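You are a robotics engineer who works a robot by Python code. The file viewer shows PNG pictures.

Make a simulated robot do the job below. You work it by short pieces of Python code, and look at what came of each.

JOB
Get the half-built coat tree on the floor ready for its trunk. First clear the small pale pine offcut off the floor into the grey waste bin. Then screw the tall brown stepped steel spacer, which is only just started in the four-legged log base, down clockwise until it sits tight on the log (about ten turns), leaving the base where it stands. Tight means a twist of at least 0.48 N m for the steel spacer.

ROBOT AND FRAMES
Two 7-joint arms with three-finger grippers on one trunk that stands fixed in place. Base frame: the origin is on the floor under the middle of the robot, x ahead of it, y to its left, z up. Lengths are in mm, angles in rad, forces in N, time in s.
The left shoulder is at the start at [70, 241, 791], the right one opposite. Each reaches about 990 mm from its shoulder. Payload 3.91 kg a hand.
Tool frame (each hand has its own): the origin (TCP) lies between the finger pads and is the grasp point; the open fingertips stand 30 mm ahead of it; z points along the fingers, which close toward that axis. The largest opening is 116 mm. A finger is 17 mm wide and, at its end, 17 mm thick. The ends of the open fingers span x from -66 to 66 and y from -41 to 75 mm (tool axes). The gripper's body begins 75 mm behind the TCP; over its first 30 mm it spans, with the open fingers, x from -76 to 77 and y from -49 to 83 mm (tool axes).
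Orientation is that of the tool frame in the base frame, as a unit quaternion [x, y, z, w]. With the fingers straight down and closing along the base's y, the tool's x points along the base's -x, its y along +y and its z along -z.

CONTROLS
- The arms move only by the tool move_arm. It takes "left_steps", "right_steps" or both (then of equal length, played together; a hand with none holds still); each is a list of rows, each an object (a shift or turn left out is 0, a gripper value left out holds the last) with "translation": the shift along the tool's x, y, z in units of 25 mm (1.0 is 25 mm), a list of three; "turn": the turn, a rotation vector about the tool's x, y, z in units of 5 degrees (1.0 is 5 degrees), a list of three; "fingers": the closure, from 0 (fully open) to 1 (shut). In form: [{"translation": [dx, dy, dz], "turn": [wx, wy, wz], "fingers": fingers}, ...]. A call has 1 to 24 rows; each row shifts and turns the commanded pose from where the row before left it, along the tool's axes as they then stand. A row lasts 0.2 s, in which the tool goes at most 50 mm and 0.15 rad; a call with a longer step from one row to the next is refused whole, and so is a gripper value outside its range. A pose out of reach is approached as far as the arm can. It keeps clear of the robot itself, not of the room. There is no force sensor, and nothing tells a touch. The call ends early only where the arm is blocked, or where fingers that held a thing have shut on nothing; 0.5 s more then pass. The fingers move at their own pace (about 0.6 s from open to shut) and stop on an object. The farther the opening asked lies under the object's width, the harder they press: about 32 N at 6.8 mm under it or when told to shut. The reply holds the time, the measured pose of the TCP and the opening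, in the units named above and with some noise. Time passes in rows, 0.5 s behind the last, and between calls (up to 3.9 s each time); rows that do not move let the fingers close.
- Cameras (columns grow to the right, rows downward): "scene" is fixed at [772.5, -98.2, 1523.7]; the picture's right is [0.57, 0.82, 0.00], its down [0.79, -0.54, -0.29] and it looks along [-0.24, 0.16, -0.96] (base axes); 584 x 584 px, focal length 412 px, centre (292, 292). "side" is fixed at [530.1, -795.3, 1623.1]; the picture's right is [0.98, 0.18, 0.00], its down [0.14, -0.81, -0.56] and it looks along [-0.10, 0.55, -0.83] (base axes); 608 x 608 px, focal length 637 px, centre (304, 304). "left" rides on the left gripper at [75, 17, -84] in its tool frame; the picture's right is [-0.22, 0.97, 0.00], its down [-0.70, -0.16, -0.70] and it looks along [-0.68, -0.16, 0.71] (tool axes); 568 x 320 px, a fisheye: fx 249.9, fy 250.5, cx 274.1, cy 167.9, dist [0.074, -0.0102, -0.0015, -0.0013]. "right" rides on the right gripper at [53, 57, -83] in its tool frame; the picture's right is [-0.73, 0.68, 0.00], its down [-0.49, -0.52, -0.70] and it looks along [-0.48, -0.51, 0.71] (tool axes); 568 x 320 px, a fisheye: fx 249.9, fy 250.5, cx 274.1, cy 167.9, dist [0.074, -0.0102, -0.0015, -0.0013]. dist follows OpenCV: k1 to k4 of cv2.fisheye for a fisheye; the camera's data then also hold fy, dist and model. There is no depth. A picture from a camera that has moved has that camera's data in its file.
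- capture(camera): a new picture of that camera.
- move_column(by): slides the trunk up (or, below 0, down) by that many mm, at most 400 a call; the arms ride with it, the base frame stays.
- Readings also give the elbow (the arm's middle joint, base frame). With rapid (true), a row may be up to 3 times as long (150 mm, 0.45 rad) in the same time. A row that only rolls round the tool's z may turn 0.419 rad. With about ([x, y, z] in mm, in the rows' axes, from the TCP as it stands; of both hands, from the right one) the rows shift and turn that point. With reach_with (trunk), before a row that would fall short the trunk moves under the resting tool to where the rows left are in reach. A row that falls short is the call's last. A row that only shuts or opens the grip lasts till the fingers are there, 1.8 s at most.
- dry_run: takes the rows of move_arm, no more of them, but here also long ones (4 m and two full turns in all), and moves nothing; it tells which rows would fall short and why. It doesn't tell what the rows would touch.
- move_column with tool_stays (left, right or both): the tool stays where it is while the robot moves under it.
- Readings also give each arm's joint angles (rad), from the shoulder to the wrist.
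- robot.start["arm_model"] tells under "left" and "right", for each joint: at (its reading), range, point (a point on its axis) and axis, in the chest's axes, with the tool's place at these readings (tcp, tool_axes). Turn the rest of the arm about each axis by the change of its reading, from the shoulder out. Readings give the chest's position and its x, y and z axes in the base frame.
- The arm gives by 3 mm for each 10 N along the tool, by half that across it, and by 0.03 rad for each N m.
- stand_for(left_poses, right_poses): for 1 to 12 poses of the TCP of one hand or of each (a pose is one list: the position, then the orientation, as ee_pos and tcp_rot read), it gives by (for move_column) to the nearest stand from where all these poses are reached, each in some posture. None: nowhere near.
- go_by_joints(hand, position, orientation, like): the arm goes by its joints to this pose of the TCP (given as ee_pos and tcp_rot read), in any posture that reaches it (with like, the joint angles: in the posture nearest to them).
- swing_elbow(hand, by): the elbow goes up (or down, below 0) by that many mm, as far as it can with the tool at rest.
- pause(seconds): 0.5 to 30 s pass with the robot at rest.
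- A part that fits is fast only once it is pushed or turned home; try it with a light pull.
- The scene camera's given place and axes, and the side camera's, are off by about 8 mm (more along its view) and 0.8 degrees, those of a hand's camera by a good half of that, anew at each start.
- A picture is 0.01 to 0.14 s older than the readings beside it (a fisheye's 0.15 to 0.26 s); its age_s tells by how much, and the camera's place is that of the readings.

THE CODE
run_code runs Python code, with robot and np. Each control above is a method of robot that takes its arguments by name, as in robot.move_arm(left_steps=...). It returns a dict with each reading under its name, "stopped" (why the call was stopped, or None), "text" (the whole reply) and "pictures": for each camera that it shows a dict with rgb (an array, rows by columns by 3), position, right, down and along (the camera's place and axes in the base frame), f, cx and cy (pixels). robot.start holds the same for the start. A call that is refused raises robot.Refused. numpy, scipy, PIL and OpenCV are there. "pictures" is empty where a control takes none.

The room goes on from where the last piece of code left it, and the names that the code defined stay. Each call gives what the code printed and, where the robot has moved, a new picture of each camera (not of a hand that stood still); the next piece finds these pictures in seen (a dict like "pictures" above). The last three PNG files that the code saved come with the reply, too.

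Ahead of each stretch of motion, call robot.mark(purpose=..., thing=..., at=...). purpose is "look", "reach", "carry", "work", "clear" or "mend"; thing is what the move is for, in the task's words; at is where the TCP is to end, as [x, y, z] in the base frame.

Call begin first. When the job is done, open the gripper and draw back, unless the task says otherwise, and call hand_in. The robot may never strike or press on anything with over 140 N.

Request:
begin()

```text
The code runs in /workdir/runs/start0.
time: 0.0
left_ee_pos: [531.6, 476.6, 681.5]
left_tcp_rot: [0.001, 1.0, -0.001, 0.0]
left_opening: 115.9
left_joint angles: [2.786, 0.241, -0.398, 1.785, 0.208, -1.093, -0.11]
left_elbow: [222.4, 340.5, 1116.4]
right_ee_pos: [600.5, -58.9, 590.5]
right_tcp_rot: [0.0, 1.0, -0.001, 0.0]
right_opening: 116.0
right_joint angles: [2.463, -0.066, 0.38, 1.67, -0.002, -0.963, 0.771]
right_elbow: [324.0, -205.3, 1057.6]
trunk travel left (down, up): [-328.0, 512.0]
chest position: [2.3, 0.7, 789.4]
chest axes: [[1.0, -0.0004, -0.0039], [0.0004, 1.0, -0.0013], [0.0039, 0.0013, 1.0]]
at 0 s; pictures: scene, right, left, side
```

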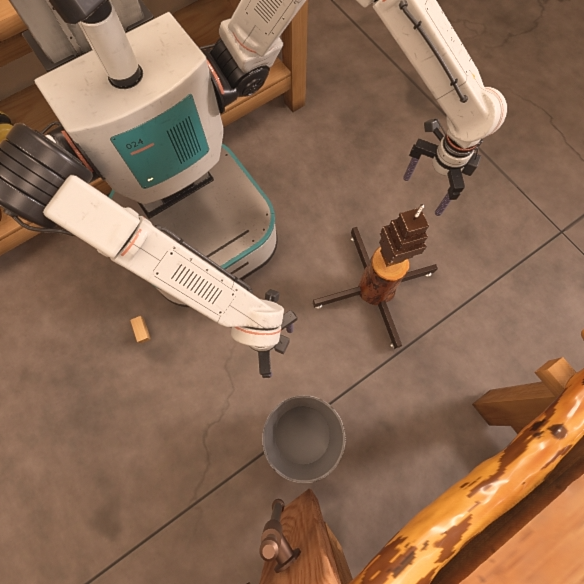

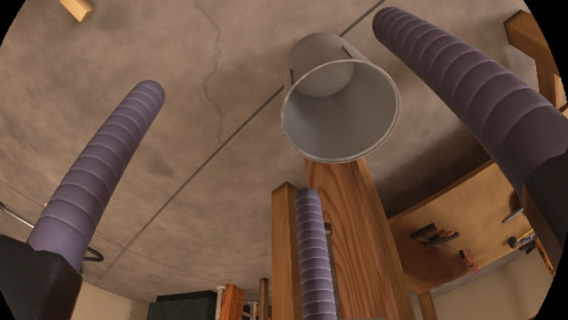

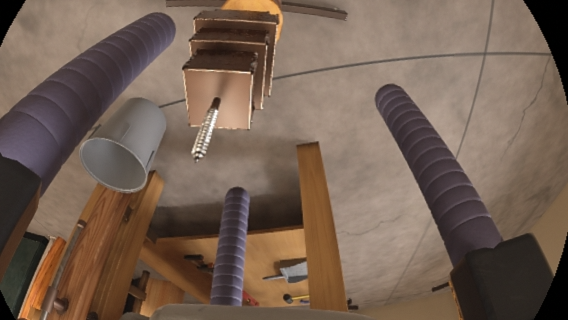

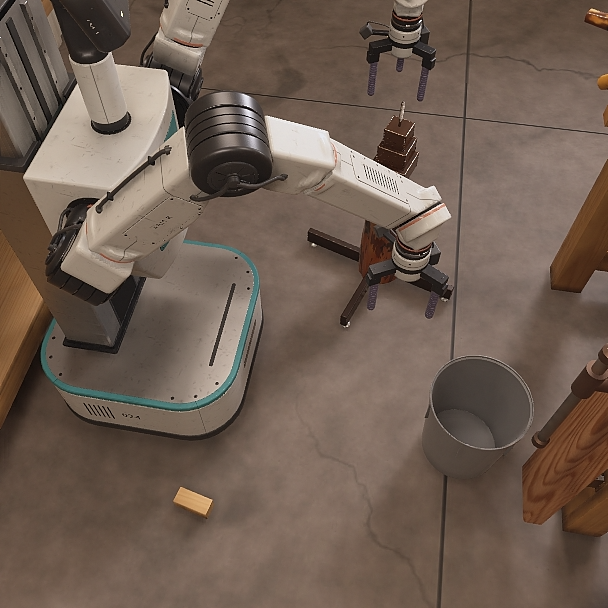

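```python
import json, cv2
from PIL import Image
s=robot.start
print(s.keys())
for k,v in s.items():
    if k not in('pictures','text'): print(k, v)
for c,p in s['pictures'].items():
    print(c,{k:v for k,v in p.items() if k!='rgb'})
P0=s['pictures']
def crop(p,x0,y0,x1,y1,k,name):
    im=Image.fromarray(np.array(p['rgb'],dtype=np.uint8)).crop((x0,y0,x1,y1)).resize(((x1-x0)*k,(y1-y0)*k),Image.BICUBIC); im.save(name)
crop(P0['scene'],300,190,460,360,6,'a.png')
crop(P0['side'],290,80,470,340,4,'b.png')
crop(P0['left'],140,0,360,180,5,'c.png')
```

```text
dict_keys(['stopped', 'text', 'time', 'left_ee_pos', 'left_tcp_rot', 'left_opening', 'left_joint angles', 'left_elbow', 'right_ee_pos', 'right_tcp_rot', 'right_opening', 'right_joint angles', 'right_elbow', 'trunk travel left (down, up)', 'chest position', 'chest axes', 'pictures', 'arm_model'])
stopped None
time 0.0
left_ee_pos [531.6, 476.6, 681.5]
left_tcp_rot [0.001, 1.0, -0.001, 0.0]
left_opening 115.9
left_joint angles [2.786, 0.241, -0.398, 1.785, 0.208, -1.093, -0.11]
left_elbow [222.4, 340.5, 1116.4]
right_ee_pos [600.5, -58.9, 590.5]
right_tcp_rot [0.0, 1.0, -0.001, 0.0]
right_opening 116.0
right_joint angles [2.463, -0.066, 0.38, 1.67, -0.002, -0.963, 0.771]
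right_elbow [324.0, -205.3, 1057.6]
trunk travel left (down, up) [-328.0, 512.0]
chest position [2.3, 0.7, 789.4]
chest axes [[1.0, -0.0004, -0.0039], [0.0004, 1.0, -0.0013], [0.0039, 0.0013, 1.0]]
arm_model {'left': {'at': [2.7852, 0.24033, -0.39759, 1.78565, 0.20857, -1.0931, -0.10961], 'range': [[-1.15192, 2.96706], [-0.40143, 2.56563], [-2.56563, 2.56563], [0.03491, 2.51327], [-2.86234, 2.86234], [-2.86234, 2.86234], [-3.00197, 3.00197]], 'point': [[66.9, 164.1, 0.8], [66.9, 240.0, 0.9], [104.2, 266.3, 102.2], [218.1, 339.9, 325.3], [327.3, 389.6, 277.9], [524.2, 473.8, 121.6], [524.6, 473.9, 66.6]], 'axis': [[0.0, -1.0, -0.0013], [-0.9385, -0.0004, 0.3452], [-0.3353, -0.2369, -0.9118], [-0.4391, 0.8956, -0.0712], [-0.7428, -0.3174, 0.5895], [0.0911, -0.8616, 0.4994], [-0.0067, -0.0016, 1.0]], 'slides': [False, False, False, False, False, False, False], 'tcp': [525.7, 474.1, -103.4], 'tool_axes': [[-1.0, 0.0004, -0.0067], [0.0004, 1.0, 0.0016], [0.0067, 0.0016, -1.0]]}, 'right': {'at': [2.46283, -0.06545, 0.38118, 1.67045, -0.00192, -0.9629, 0.77213], 'range': [[-1.15192, 2.96706], [-0.40143, 2.56563], [-2.56563, 2.56563], [0.03491, 2.51327], [-2.86234, 2.86234], [-2.86234, 2.86234], [-3.00197, 3.00197]], 'point': [[66.9, -166.1, 0.4], [66.9, -242.0, 0.3], [136.2, -234.9, 86.8], [320.8, -206.1, 269.2], [423.6, -157.4, 208.6], [594.3, -61.0, 30.1], [594.7, -60.9, -24.9]], 'axis': [[0.0, -1.0, -0.0013], [0.7808, 0.0008, -0.6248], [0.6235, 0.0644, 0.7792], [-0.3284, 0.926, 0.1862], [0.644, 0.3638, -0.673], [0.6076, -0.6197, -0.4967], [0.0074, 0.0017, -1.0]], 'slides': [False, False, False, False, False, False, False], 'tcp': [596.0, -60.6, -194.9], 'tool_axes': [[-1.0, 0.0003, -0.0074], [0.0003, 1.0, 0.0017], [0.0074, 0.0017, -1.0]]}}
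scene {'position': array([ 772.5,  -98.2, 1523.7]), 'right': array([0.5654, 0.8248, 0.    ]), 'down': array([ 0.7897, -0.5413, -0.2887]), 'along': array([-0.2381,  0.1632, -0.9574]), 'f': 412.0, 'cx': 292.0, 'cy': 292.0, 'age_s': 0.074}
right {'position': array([547.1,  -2.6, 674. ]), 'right': array([ 0.7326,  0.6806, -0.0012]), 'down': array([ 0.4867, -0.5225,  0.7   ]), 'along': array([ 0.4758, -0.5134, -0.7141]), 'f': 249.9, 'cx': 274.1, 'cy': 167.9, 'fy': 250.5, 'dist': array([ 0.074 , -0.0102, -0.0015, -0.0013]), 'model': 'fisheye', 'age_s': 0.255}
left {'position': array([455.5, 491.8, 764.1]), 'right': array([ 2.245e-01,  9.745e-01, -6.000e-04]), 'down': array([ 0.6965, -0.16  ,  0.6996]), 'along': array([ 0.6816, -0.1574, -0.7145]), 'f': 249.9, 'cx': 274.1, 'cy': 167.9, 'fy': 250.5, 'dist': array([ 0.074 , -0.0102, -0.0015, -0.0013]), 'model': 'fisheye', 'age_s': 0.172}
side {'position': array([ 530.1, -795.3, 1623.1]), 'right': array([0.9845, 0.1754, 0.    ]), 'down': array([ 0.1449, -0.8134, -0.5634]), 'along': array([-0.0988,  0.5547, -0.8262]), 'f': 637.1, 'cx': 304.0, 'cy': 304.0, 'age_s': 0.076}
at 0 s; pictures: a.png, b.png, c.png
```

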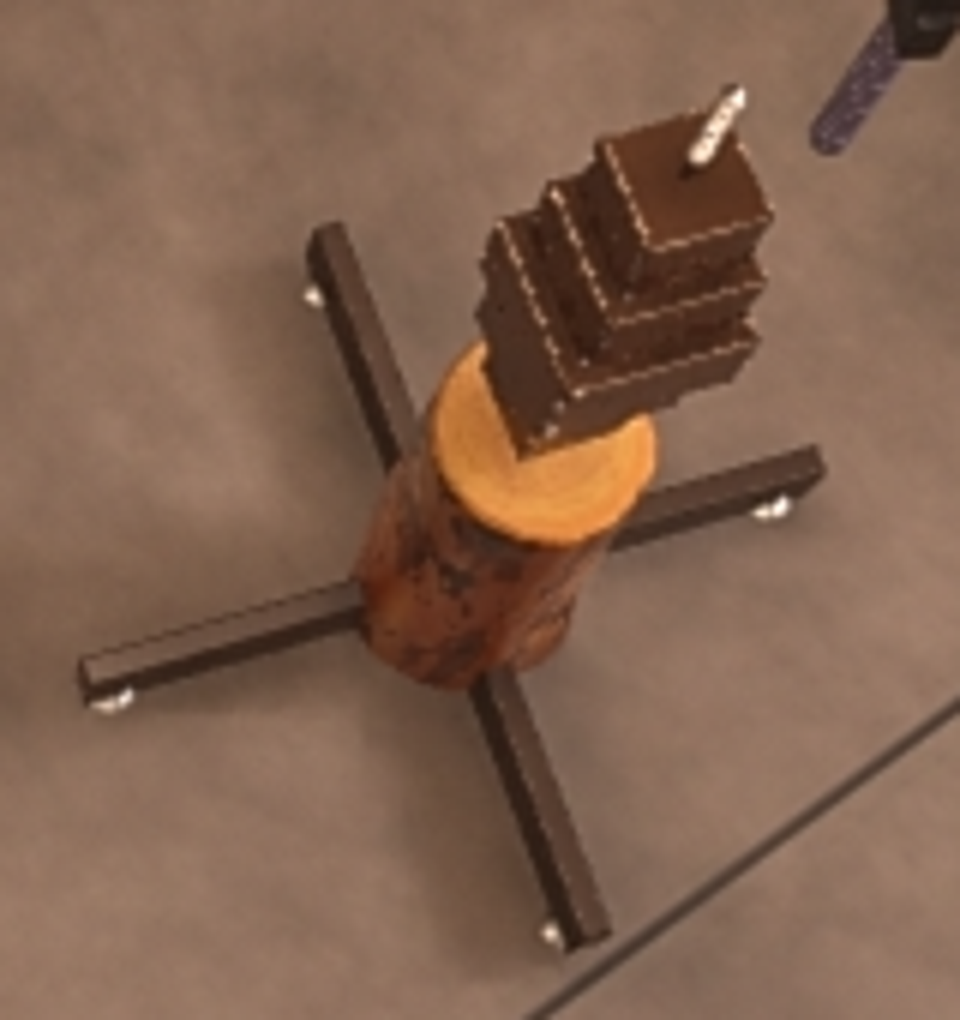

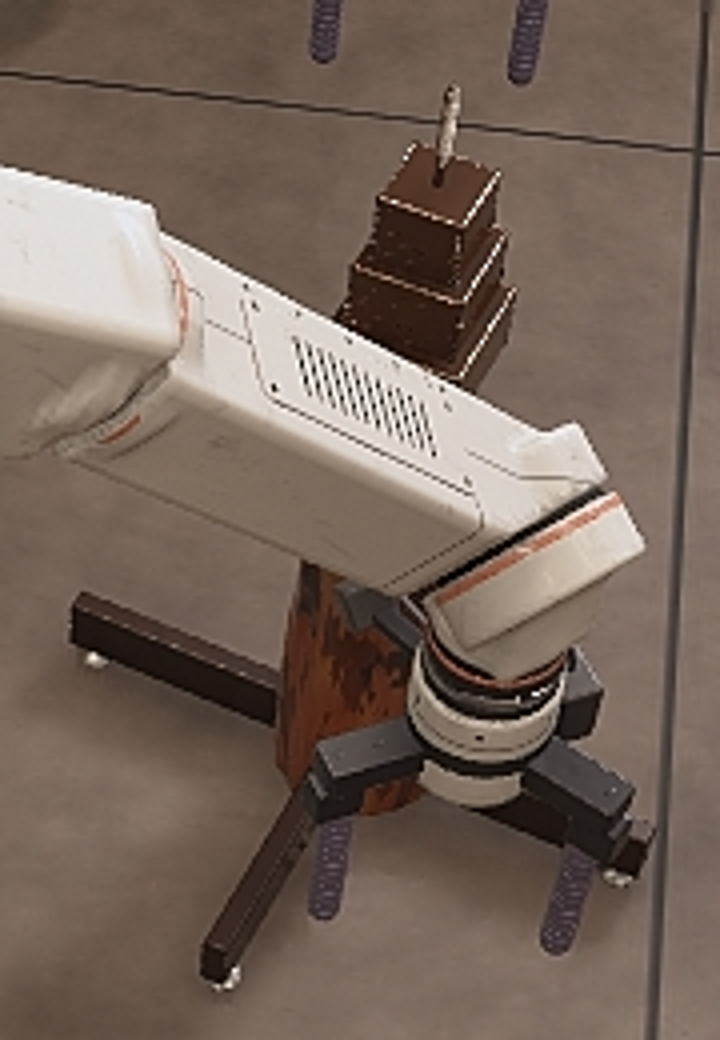

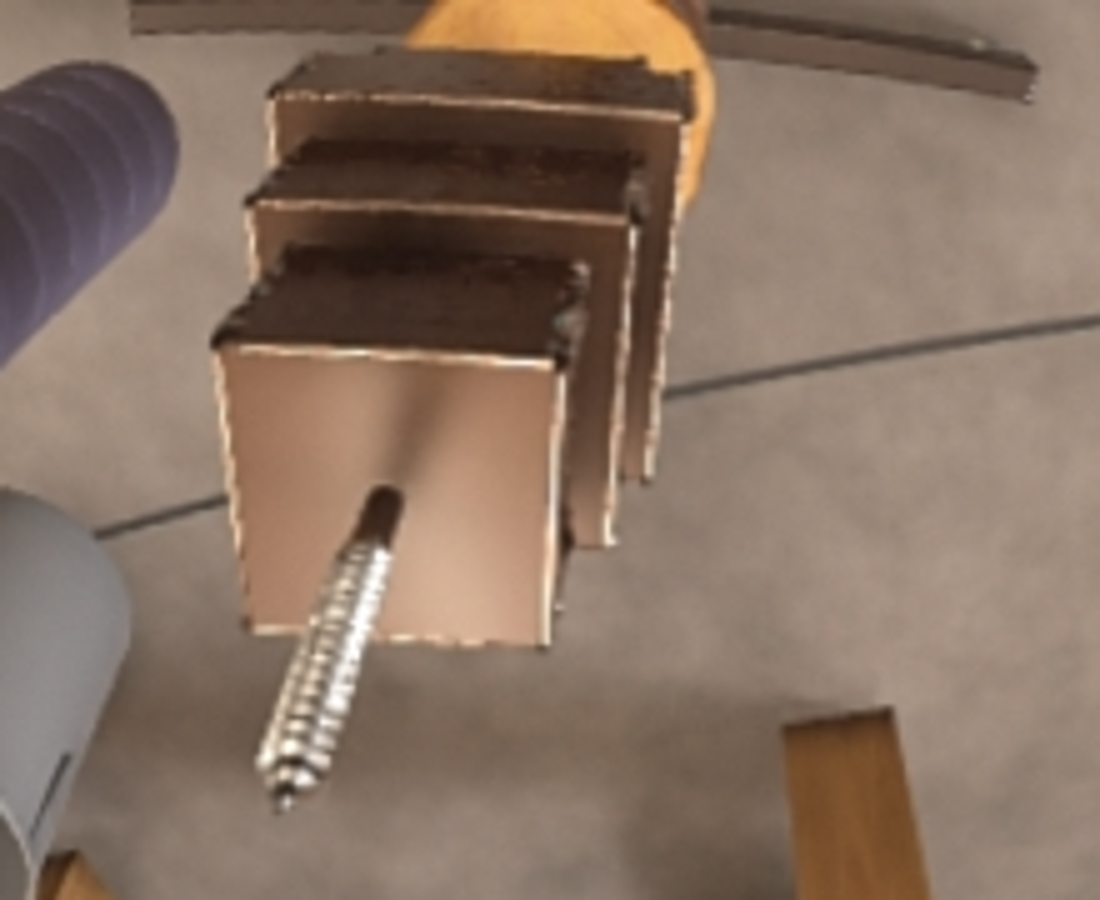

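```python
from scipy.spatial.transform import Rotation as R
from scipy.optimize import least_squares
np.set_printoptions(precision=3,suppress=True)
def ray(p,u,v):
    if p.get('model')=='fisheye':
        K=np.array([[p['f'],0,p['cx']],[0,p['fy'],p['cy']],[0,0,1.]])
        x=(u-p['cx'])/p['f']; y=(v-p['cy'])/p['fy']; td=np.hypot(x,y); k=p['dist']; t=td
        for _ in range(20):
            f=t*(1+k[0]*t**2+k[1]*t**4+k[2]*t**6+k[3]*t**8)-td
            df=1+3*k[0]*t**2+5*k[1]*t**4+7*k[2]*t**6+9*k[3]*t**8
            t-=f/df
        d=np.array([x/td*np.sin(t),y/td*np.sin(t),np.cos(t)])
    else:
        d=np.array([(u-p['cx'])/p['f'],(v-p['cy'])/p['f'],1.])
    d=d[0]*np.array(p['right'])+d[1]*np.array(p['down'])+d[2]*np.array(p['along'])
    return np.array(p['position'],float),d/np.linalg.norm(d)
def proj(p,X):
    d=np.array(X,float)-p['position']; c=np.array([d@p['right'],d@p['down'],d@p['along']])
    if p.get('model')=='fisheye':
        r=np.hypot(c[0],c[1]); t=np.arctan2(r,c[2]); k=p['dist']
        td=t*(1+k[0]*t**2+k[1]*t**4+k[2]*t**6+k[3]*t**8)
        return np.array([p['cx']+p['f']*td*c[0]/r,p['cy']+p['fy']*td*c[1]/r])
    return np.array([p['cx']+p['f']*c[0]/c[2],p['cy']+p['f']*c[1]/c[2]])
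def onz(p,u,v,z):
    o,d=ray(p,u,v); return o+d*(z-o[2])/d[2]
def tri(*obs):
    A=np.zeros((3,3));b=np.zeros(3);rs=[ray(*o) for o in obs]
    for o,d in rs:
        M=np.eye(3)-np.outer(d,d);A+=M;b+=M@o
    X=np.linalg.solve(A,b)
    return X,[round(float(np.linalg.norm(np.cross(X-o,d))),1) for o,d in rs]
sc,si,le,ri=P0['scene'],P0['side'],P0['left'],P0['right']
A=lambda x,y:(sc,300+x/6-.5,190+y/6-.5)
B=lambda x,y:(si,290+x/4-.5,80+y/4-.5)
C=lambda x,y:(le,140+x/5-.5,y/5-.5)
print('tip',tri(A(737,88),B(453,86),C(284,808)))
print('root',tri(A(690,172),B(438,183),C(385,497)))
# top corners
for a,b,c in [((600,143),(378,198),(218,345)),((648,250),(463,226),(248,630)),((771,215),(499,173),(547,645)),((722,110),(415,146),(562,365))]:
    print(tri(A(*a),B(*b),C(*c)), tri(A(*a),B(*b)))
print('feet')
for a,b in [((312,295),(95,660)),((112,700),(225,980)),((552,935),(618,878))]:
    print(tri(A(*a),B(*b)))
print(onz(*A(772,508),5))
crop(sc,110,300,170,360,12,'a.png')
crop(si,160,470,230,540,12,'b.png')
crop(ri,40,0,120,50,12,'c.png')
```

```text
tip (array([544.034, 428.531, 665.854]), [12.6, 13.2, 7.6])
root (array([543.881, 428.856, 596.566]), [13.8, 12.3, 8.8])
(array([511.501, 410.893, 594.424]), [15.6, 13.3, 6.7]) (array([518.463, 391.572, 618.836]), [12.4, 12.4])
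(array([562.005, 394.493, 594.55 ]), [14.0, 13.2, 8.2]) (array([568.374, 375.627, 620.694]), [11.0, 11.0])
(array([578.703, 445.019, 594.58 ]), [13.0, 13.3, 9.1]) (array([584.781, 426.269, 620.234]), [10.5, 10.5])
(array([528.537, 460.436, 595.751]), [14.9, 13.0, 7.3]) (array([535.009, 442.644, 617.886]), [12.2, 12.2])
feet
(array([348.218, 465.575,  70.717]), [16.1, 16.1])
(array([489.182, 209.199,  41.401]), [15.7, 15.7])
(array([761.678, 333.   ,  70.437]), [12.5, 12.5])
[635.214 639.896   5.   ]
at 0 s; pictures: a.png, b.png, c.png
```

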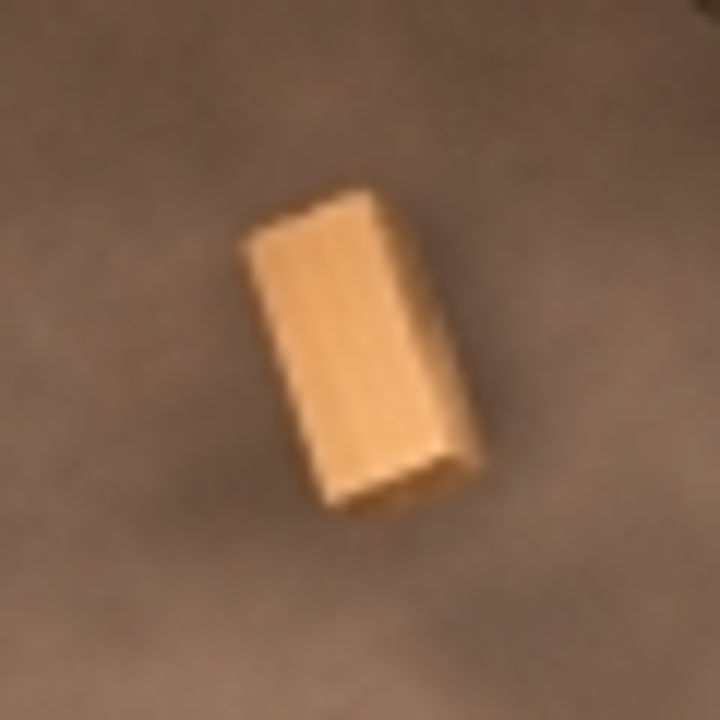

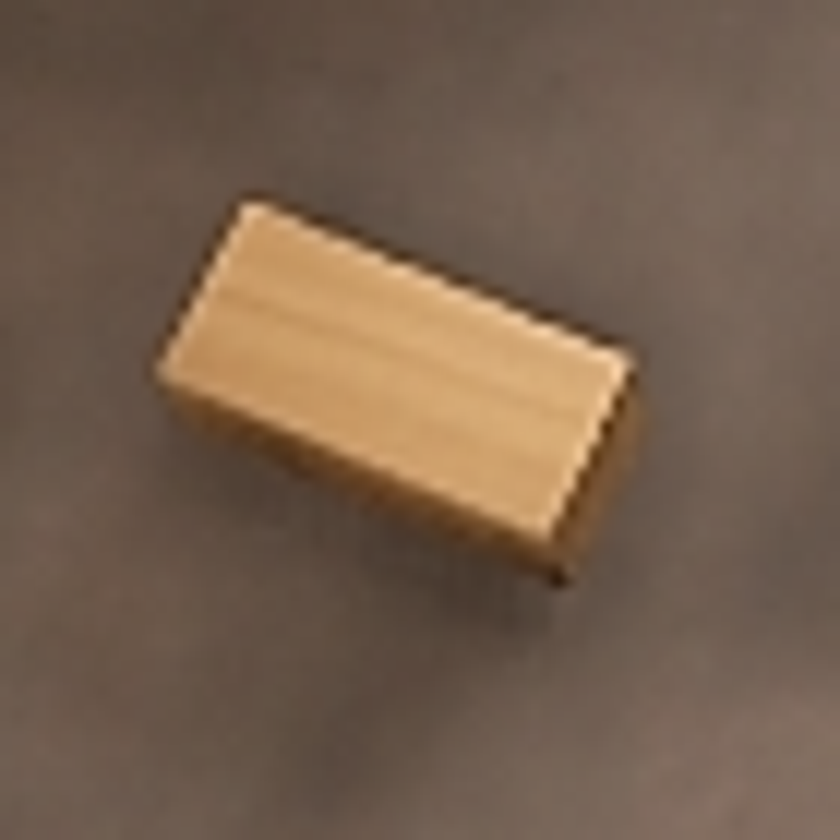

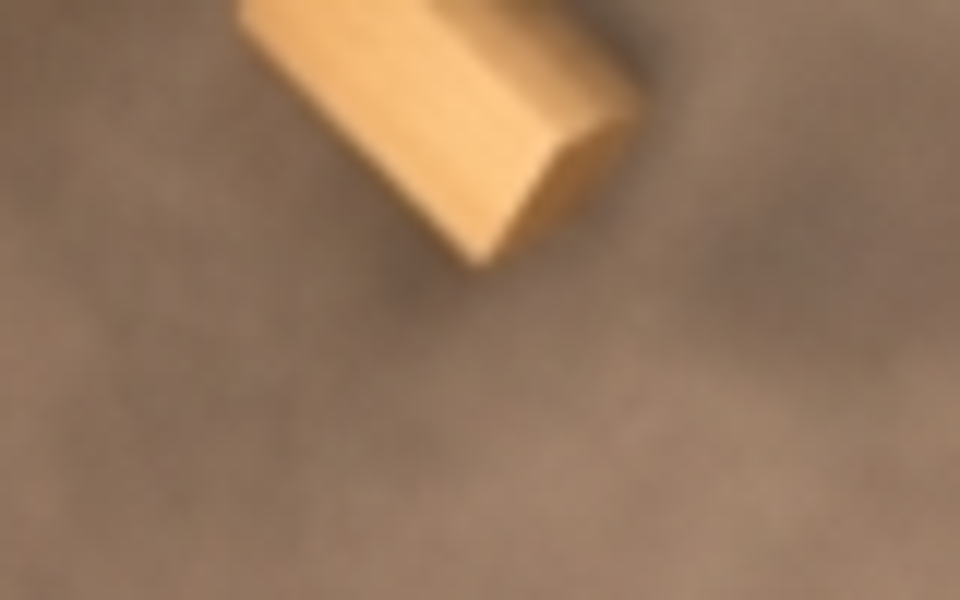

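```python
def pose(r,h): return np.array(r[h+'_ee_pos'],float),R.from_quat(r[h+'_tcp_rot'])
FT=np.array([[0,66.5,21.5],[57.6,-33.25,21.5],[-57.6,-33.25,21.5]])
for h in('left','right'):
    p,q=pose(s,h)
    for f in FT:
        X=p+q.apply(f); print(h,X,proj(sc,X),proj(si,X),proj(P0[h],X))
def grid(p,x0,y0,x1,y1,k,name,pts=(),step=10):
    im=np.array(Image.fromarray(np.array(p['rgb'],dtype=np.uint8)).crop((x0,y0,x1,y1)).resize(((x1-x0)*k,(y1-y0)*k),Image.BICUBIC)).copy()
    for u,v in pts: cv2.circle(im,(int((u-x0+.5)*k),int((v-y0+.5)*k)),3,(0,255,0),-1)
    Image.fromarray(im).save(name)
pts=lambda c:[proj(c,pose(s,h)[0]+pose(s,h)[1].apply(f)) for h in('left','right') for f in FT]
grid(sc,230,110,490,390,4,'a.png',pts(sc))
grid(si,330,40,490,340,4,'b.png',pts(si))
grid(le,0,0,568,320,2,'c.png',pts(le)[:3])
```

```text
left [531.733 543.057 659.867] [455.623 172.085] [401.905  77.958] [403.905 113.575]
left [473.934 443.422 660.066] [408.091 175.196] [373.336 101.465] [172.88  44.56]
left [589.133 443.192 660.067] [439.321 210.993] [422.786 107.168] [249.343 208.154]
right [600.5     7.557 568.867] [287.754 326.992] [406.241 280.213] [381.373  44.644]
right [542.9   -92.193 569.067] [238.945 330.682] [372.752 316.033] [150.271 112.203]
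right [658.1   -92.193 569.067] [265.882 371.589] [431.266 324.663] [303.248 206.99 ]
at 0 s; pictures: a.png, b.png, c.png
```

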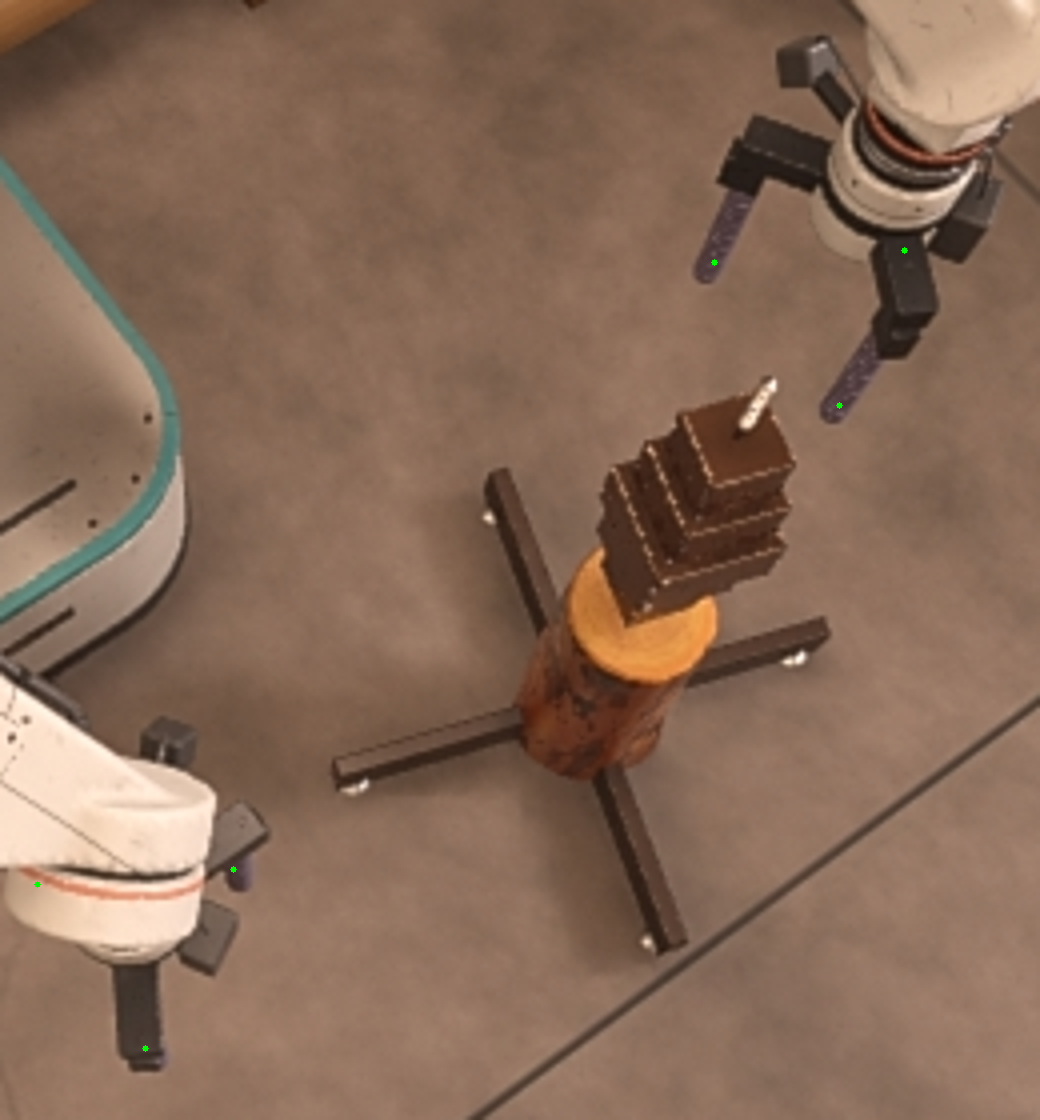

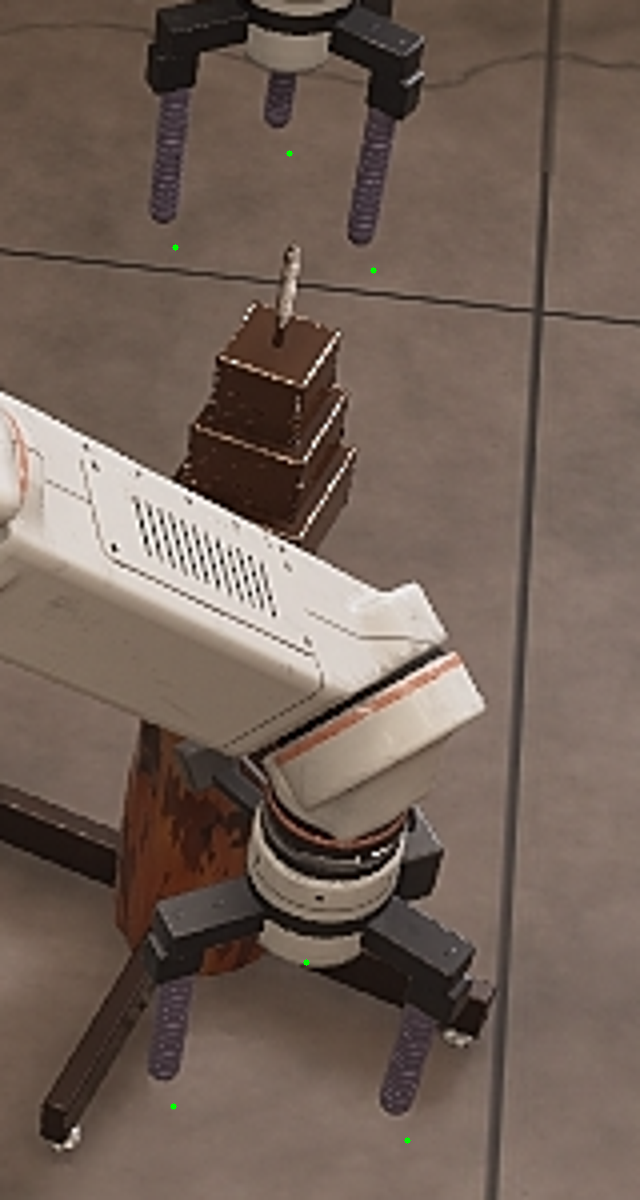

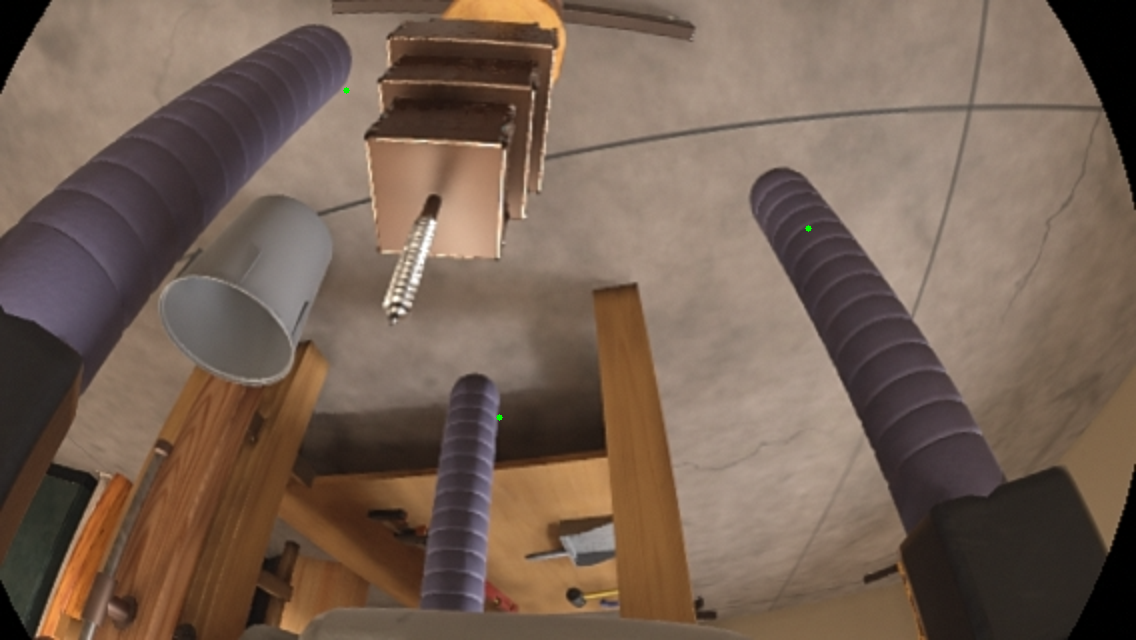

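```python
def fmask(p):
    im=cv2.GaussianBlur(np.array(p['rgb'],dtype=np.float32),(0,0),0.8)
    r,g,b=im[...,0],im[...,1],im[...,2]
    m=((b-g)/(r+g+b+1)>0.005)&(r+g+b>70)
    m=cv2.morphologyEx(m.astype(np.uint8),cv2.MORPH_OPEN,np.ones((3,3)))
    n,lab,st,_=cv2.connectedComponentsWithStats(m)
    idx=np.argsort(-st[1:,4])[:3]+1
    return [(lab==i).astype(np.uint8) for i in idx]
for h,nm in(('left','a.png'),('right','b.png')):
    p=P0[h]; im=cv2.resize(np.array(p['rgb'],dtype=np.uint8),None,fx=3,fy=3,interpolation=cv2.INTER_CUBIC)
    for m in fmask(p):
        c=max(cv2.findContours(m,cv2.RETR_EXTERNAL,cv2.CHAIN_APPROX_NONE)[0],key=len)[:,0]
        for u,v in c[::2]: cv2.circle(im,(int(u*3+1),int(v*3+1)),1,(0,255,0),-1)
    Image.fromarray(im).save(nm)
```

```text
at 0 s; pictures: a.png, b.png
```

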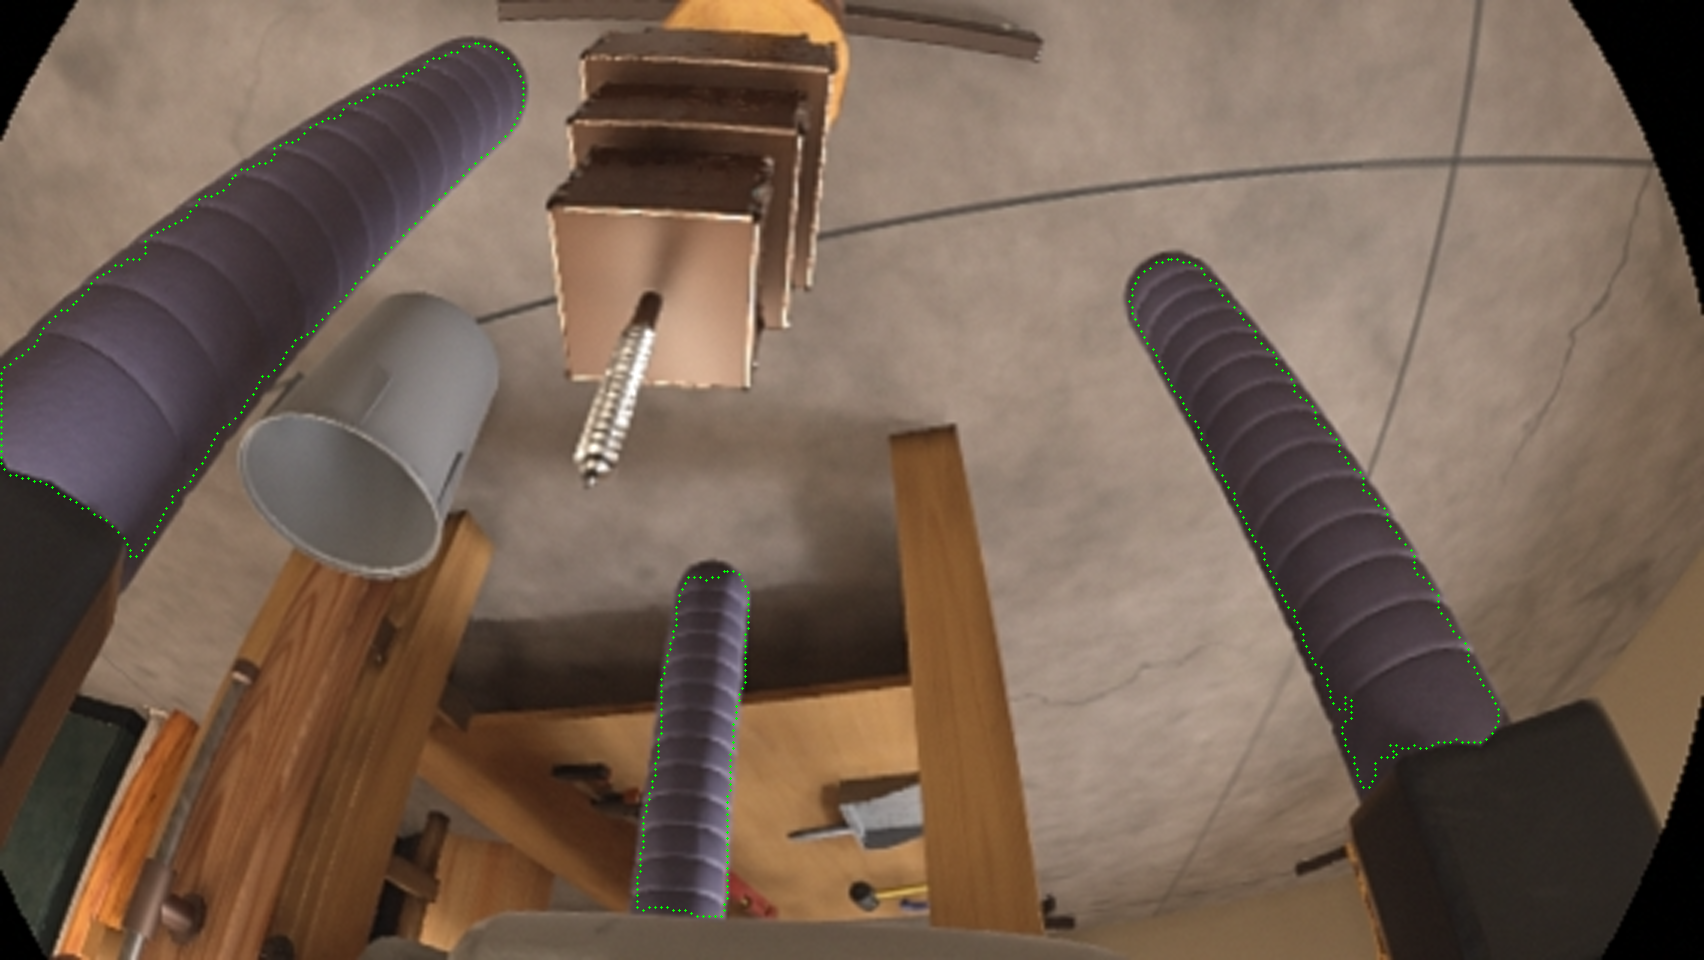

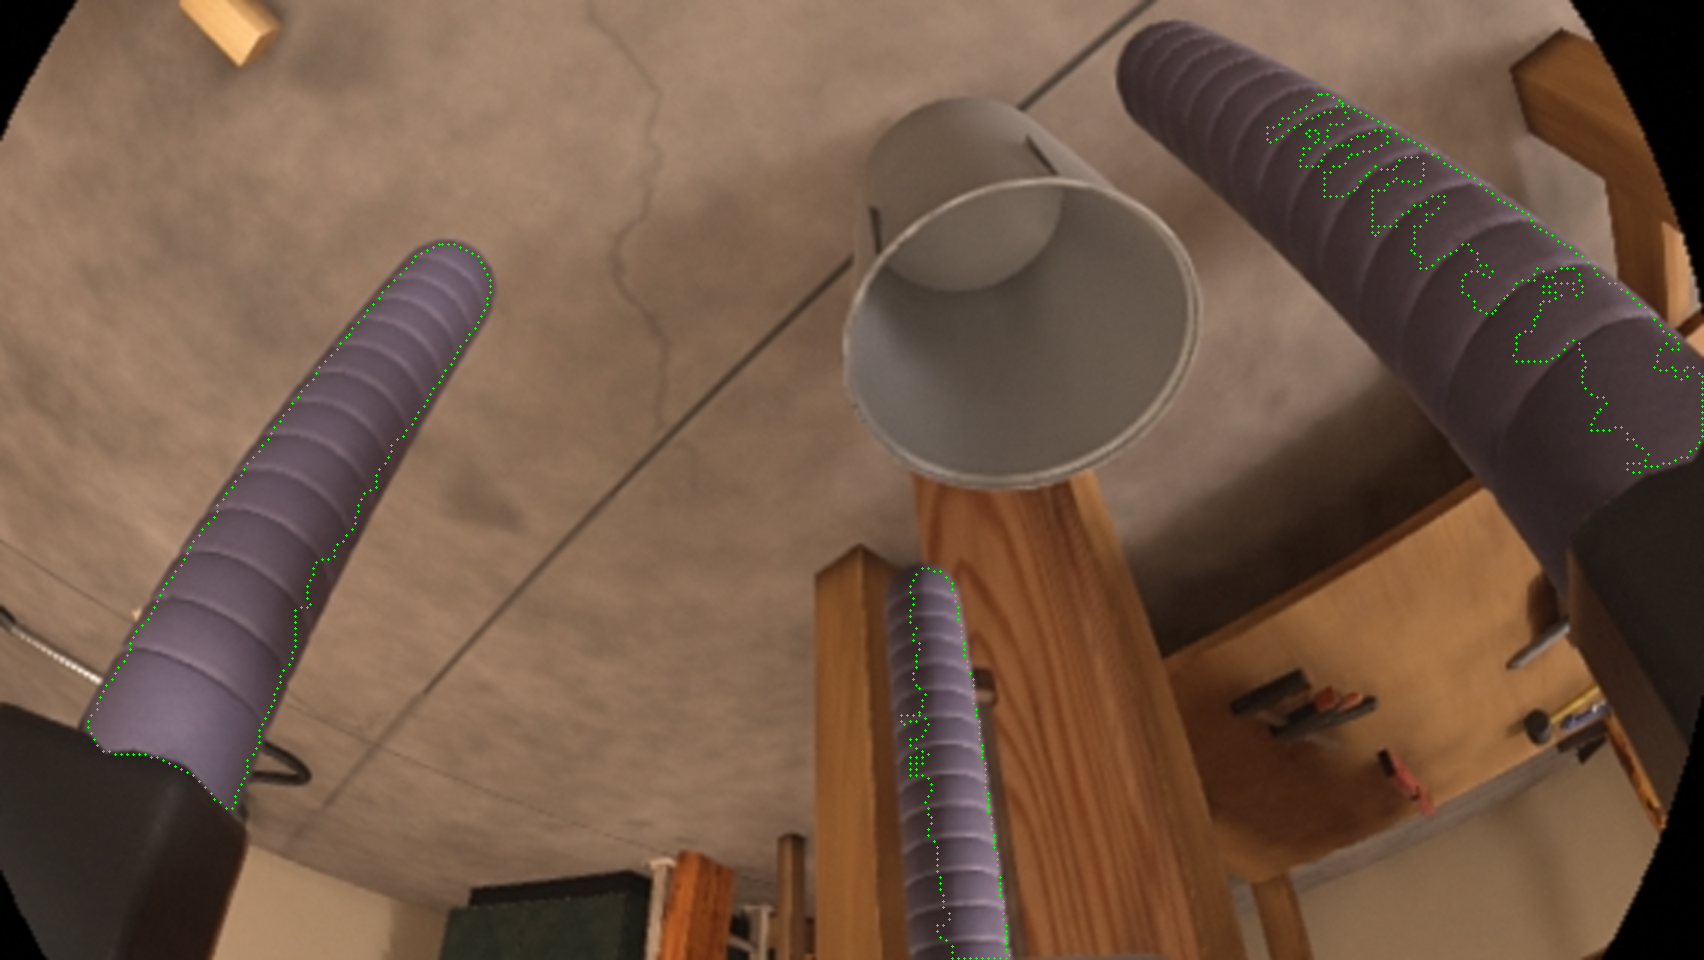

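```python
from scipy.ndimage import map_coordinates
def tool_cam(r,h,p):
    t,q=pose(r,h); qi=q.inv()
    c={k:v for k,v in p.items()}
    c['position']=qi.apply(p['position']-t)
    for k in('right','down','along'): c[k]=qi.apply(p[k])
    return c
def pert(p,x):
    c=dict(p); c['position']=np.array(p['position'])+x[:3]; r=R.from_rotvec(x[3:6])
    for k in('right','down','along'): c[k]=r.apply(p[k])
    return c
TC={h:tool_cam(s,h,P0[h]) for h in('left','right')}
for h in TC: print({k:TC[h][k] for k in('position','right','down','along')})
sil={'left':{1:[(5,352),(100,270),(200,195),(300,122),(400,62),(440,42),(475,36),(510,55),(526,90),(515,130),(490,158),(400,240),(300,345),(200,470),(140,565)],
0:[(1126,295),(1140,265),(1172,251),(1205,262),(1280,355),(1370,485),(1480,670),(1150,360),(1220,485),(1300,650)],
2:[(713,561),(684,575),(743,578),(750,610),(742,700),(730,880),(660,700),(636,880)]},
'right':{1:[(445,240),(412,253),(480,255),(494,290),(480,325),(400,460),(300,660),(350,325),(250,455),(120,655)],
0:[(1117,72),(1130,38),(1170,19),(1210,30),(1300,75),(1450,160),(1600,270),(1135,120),(1250,220),(1400,378)],
2:[(920,566),(893,582),(950,578),(887,620),(895,750),(908,930),(975,700),(1008,930)]}}
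def capd(o,d,f,zt):
    # distance ray to axis of finger (z<=zt)
    a=np.array([f[0],f[1],zt]); e=np.array([0,0,-1.])
    w=a-o; b=d@e; t=(b*(d@w)-e@w)/(1-b*b); t=max(t,0); X=a+e*t
    return np.linalg.norm(np.cross(X-o,d)),np.linalg.norm(X-o),t
U=FT[:,:2]/np.linalg.norm(FT[:,:2],axis=1)[:,None]
obs={h:[(i,(u-1)/3,(v-1)/3) for i in sil[h] for u,v in sil[h][i]] for h in sil}
def fres(x,obs=None):
    out=[]
    for j,h in enumerate(('left','right')):
        c=pert(TC[h],x[6*j:6*j+6])
        for i,u,v in obs[h]:
            o,d=ray(c,u,v); dd,L,t=capd(o,d,U[i]*x[12],x[13]); out.append((dd-x[14]-x[15]*t)/L*250/0.7)
        out+=list(x[6*j:6*j+3]/4)+list(x[6*j+3:6*j+6]/0.008)
    out+=[(x[12]-66.5)/.3,(x[13]+x[14]-30)/.5,(x[14]-8.5)/.5,x[15]/.02]
    return np.array(out)
x0=np.r_[np.zeros(12),66.5,21.5,8.5,0]
r_=least_squares(fres,x0,kwargs=dict(obs=obs),loss='soft_l1');xf=r_.x;print(xf[:6],xf[6:12],xf[12:],np.sqrt(np.mean(r_.fun**2)));print(r_.fun)
```

```text
{'position': array([ 76.13 ,  14.883, -82.63 ]), 'right': array([-0.223,  0.975, -0.001]), 'down': array([-0.697, -0.16 , -0.699]), 'along': array([-0.682, -0.155,  0.715])}
{'position': array([ 53.4  ,  56.133, -83.612]), 'right': array([-0.733,  0.681, -0.   ]), 'down': array([-0.487, -0.524, -0.699]), 'along': array([-0.476, -0.512,  0.715])}
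[-6.969  6.562 -2.556  0.003 -0.005 -0.004] [-3.634 -8.992  1.608 -0.004 -0.006 -0.007] [66.537 21.586  8.425 -0.003] 0.7731183417414621
[ 1.33   0.138 -0.871  0.962  1.386  0.869  0.29  -0.509 -0.056  0.58
  1.855  0.209 -0.859 -0.726  1.56  -0.191  0.184  0.232  0.001 -0.168
 -0.861 -0.778  0.694  0.236  0.108  0.098 -0.115  0.018  1.011  0.786
  1.44  -0.242 -0.476 -1.742  1.64  -0.639  0.324 -0.609 -0.452  0.706
 -0.029  0.467 -0.411 -1.642 -0.876  0.605 -0.546 -0.893 -0.206  0.015
  0.678  0.156 -0.477 -0.802  0.098 -0.211 -0.485 -1.087 -0.33  -0.566
 -0.7   -0.54  -0.203  0.811  0.619 -0.392  0.609 -0.909 -2.248  0.402
 -0.536 -0.744 -0.825  0.123  0.021 -0.15  -0.149]
at 0 s; pictures: none, as the robot has not moved
```

```python
grid(sc,0,0,584,584,2,'a.png')
grid(si,0,0,608,608,2,'b.png')
a=Image.fromarray(np.array(sc['rgb'],dtype=np.uint8)).crop((250,385,360,495)).resize((770,770),Image.BICUBIC)
b=Image.fromarray(np.array(si['rgb'],dtype=np.uint8)).crop((410,345,550,485)).resize((840,840),Image.BICUBIC)
im=Image.new('RGB',(1610,840));im.paste(a,(0,0));im.paste(b,(770,0));im.save('c.png')
```

```text
at 0 s; pictures: a.png, b.png, c.png
```

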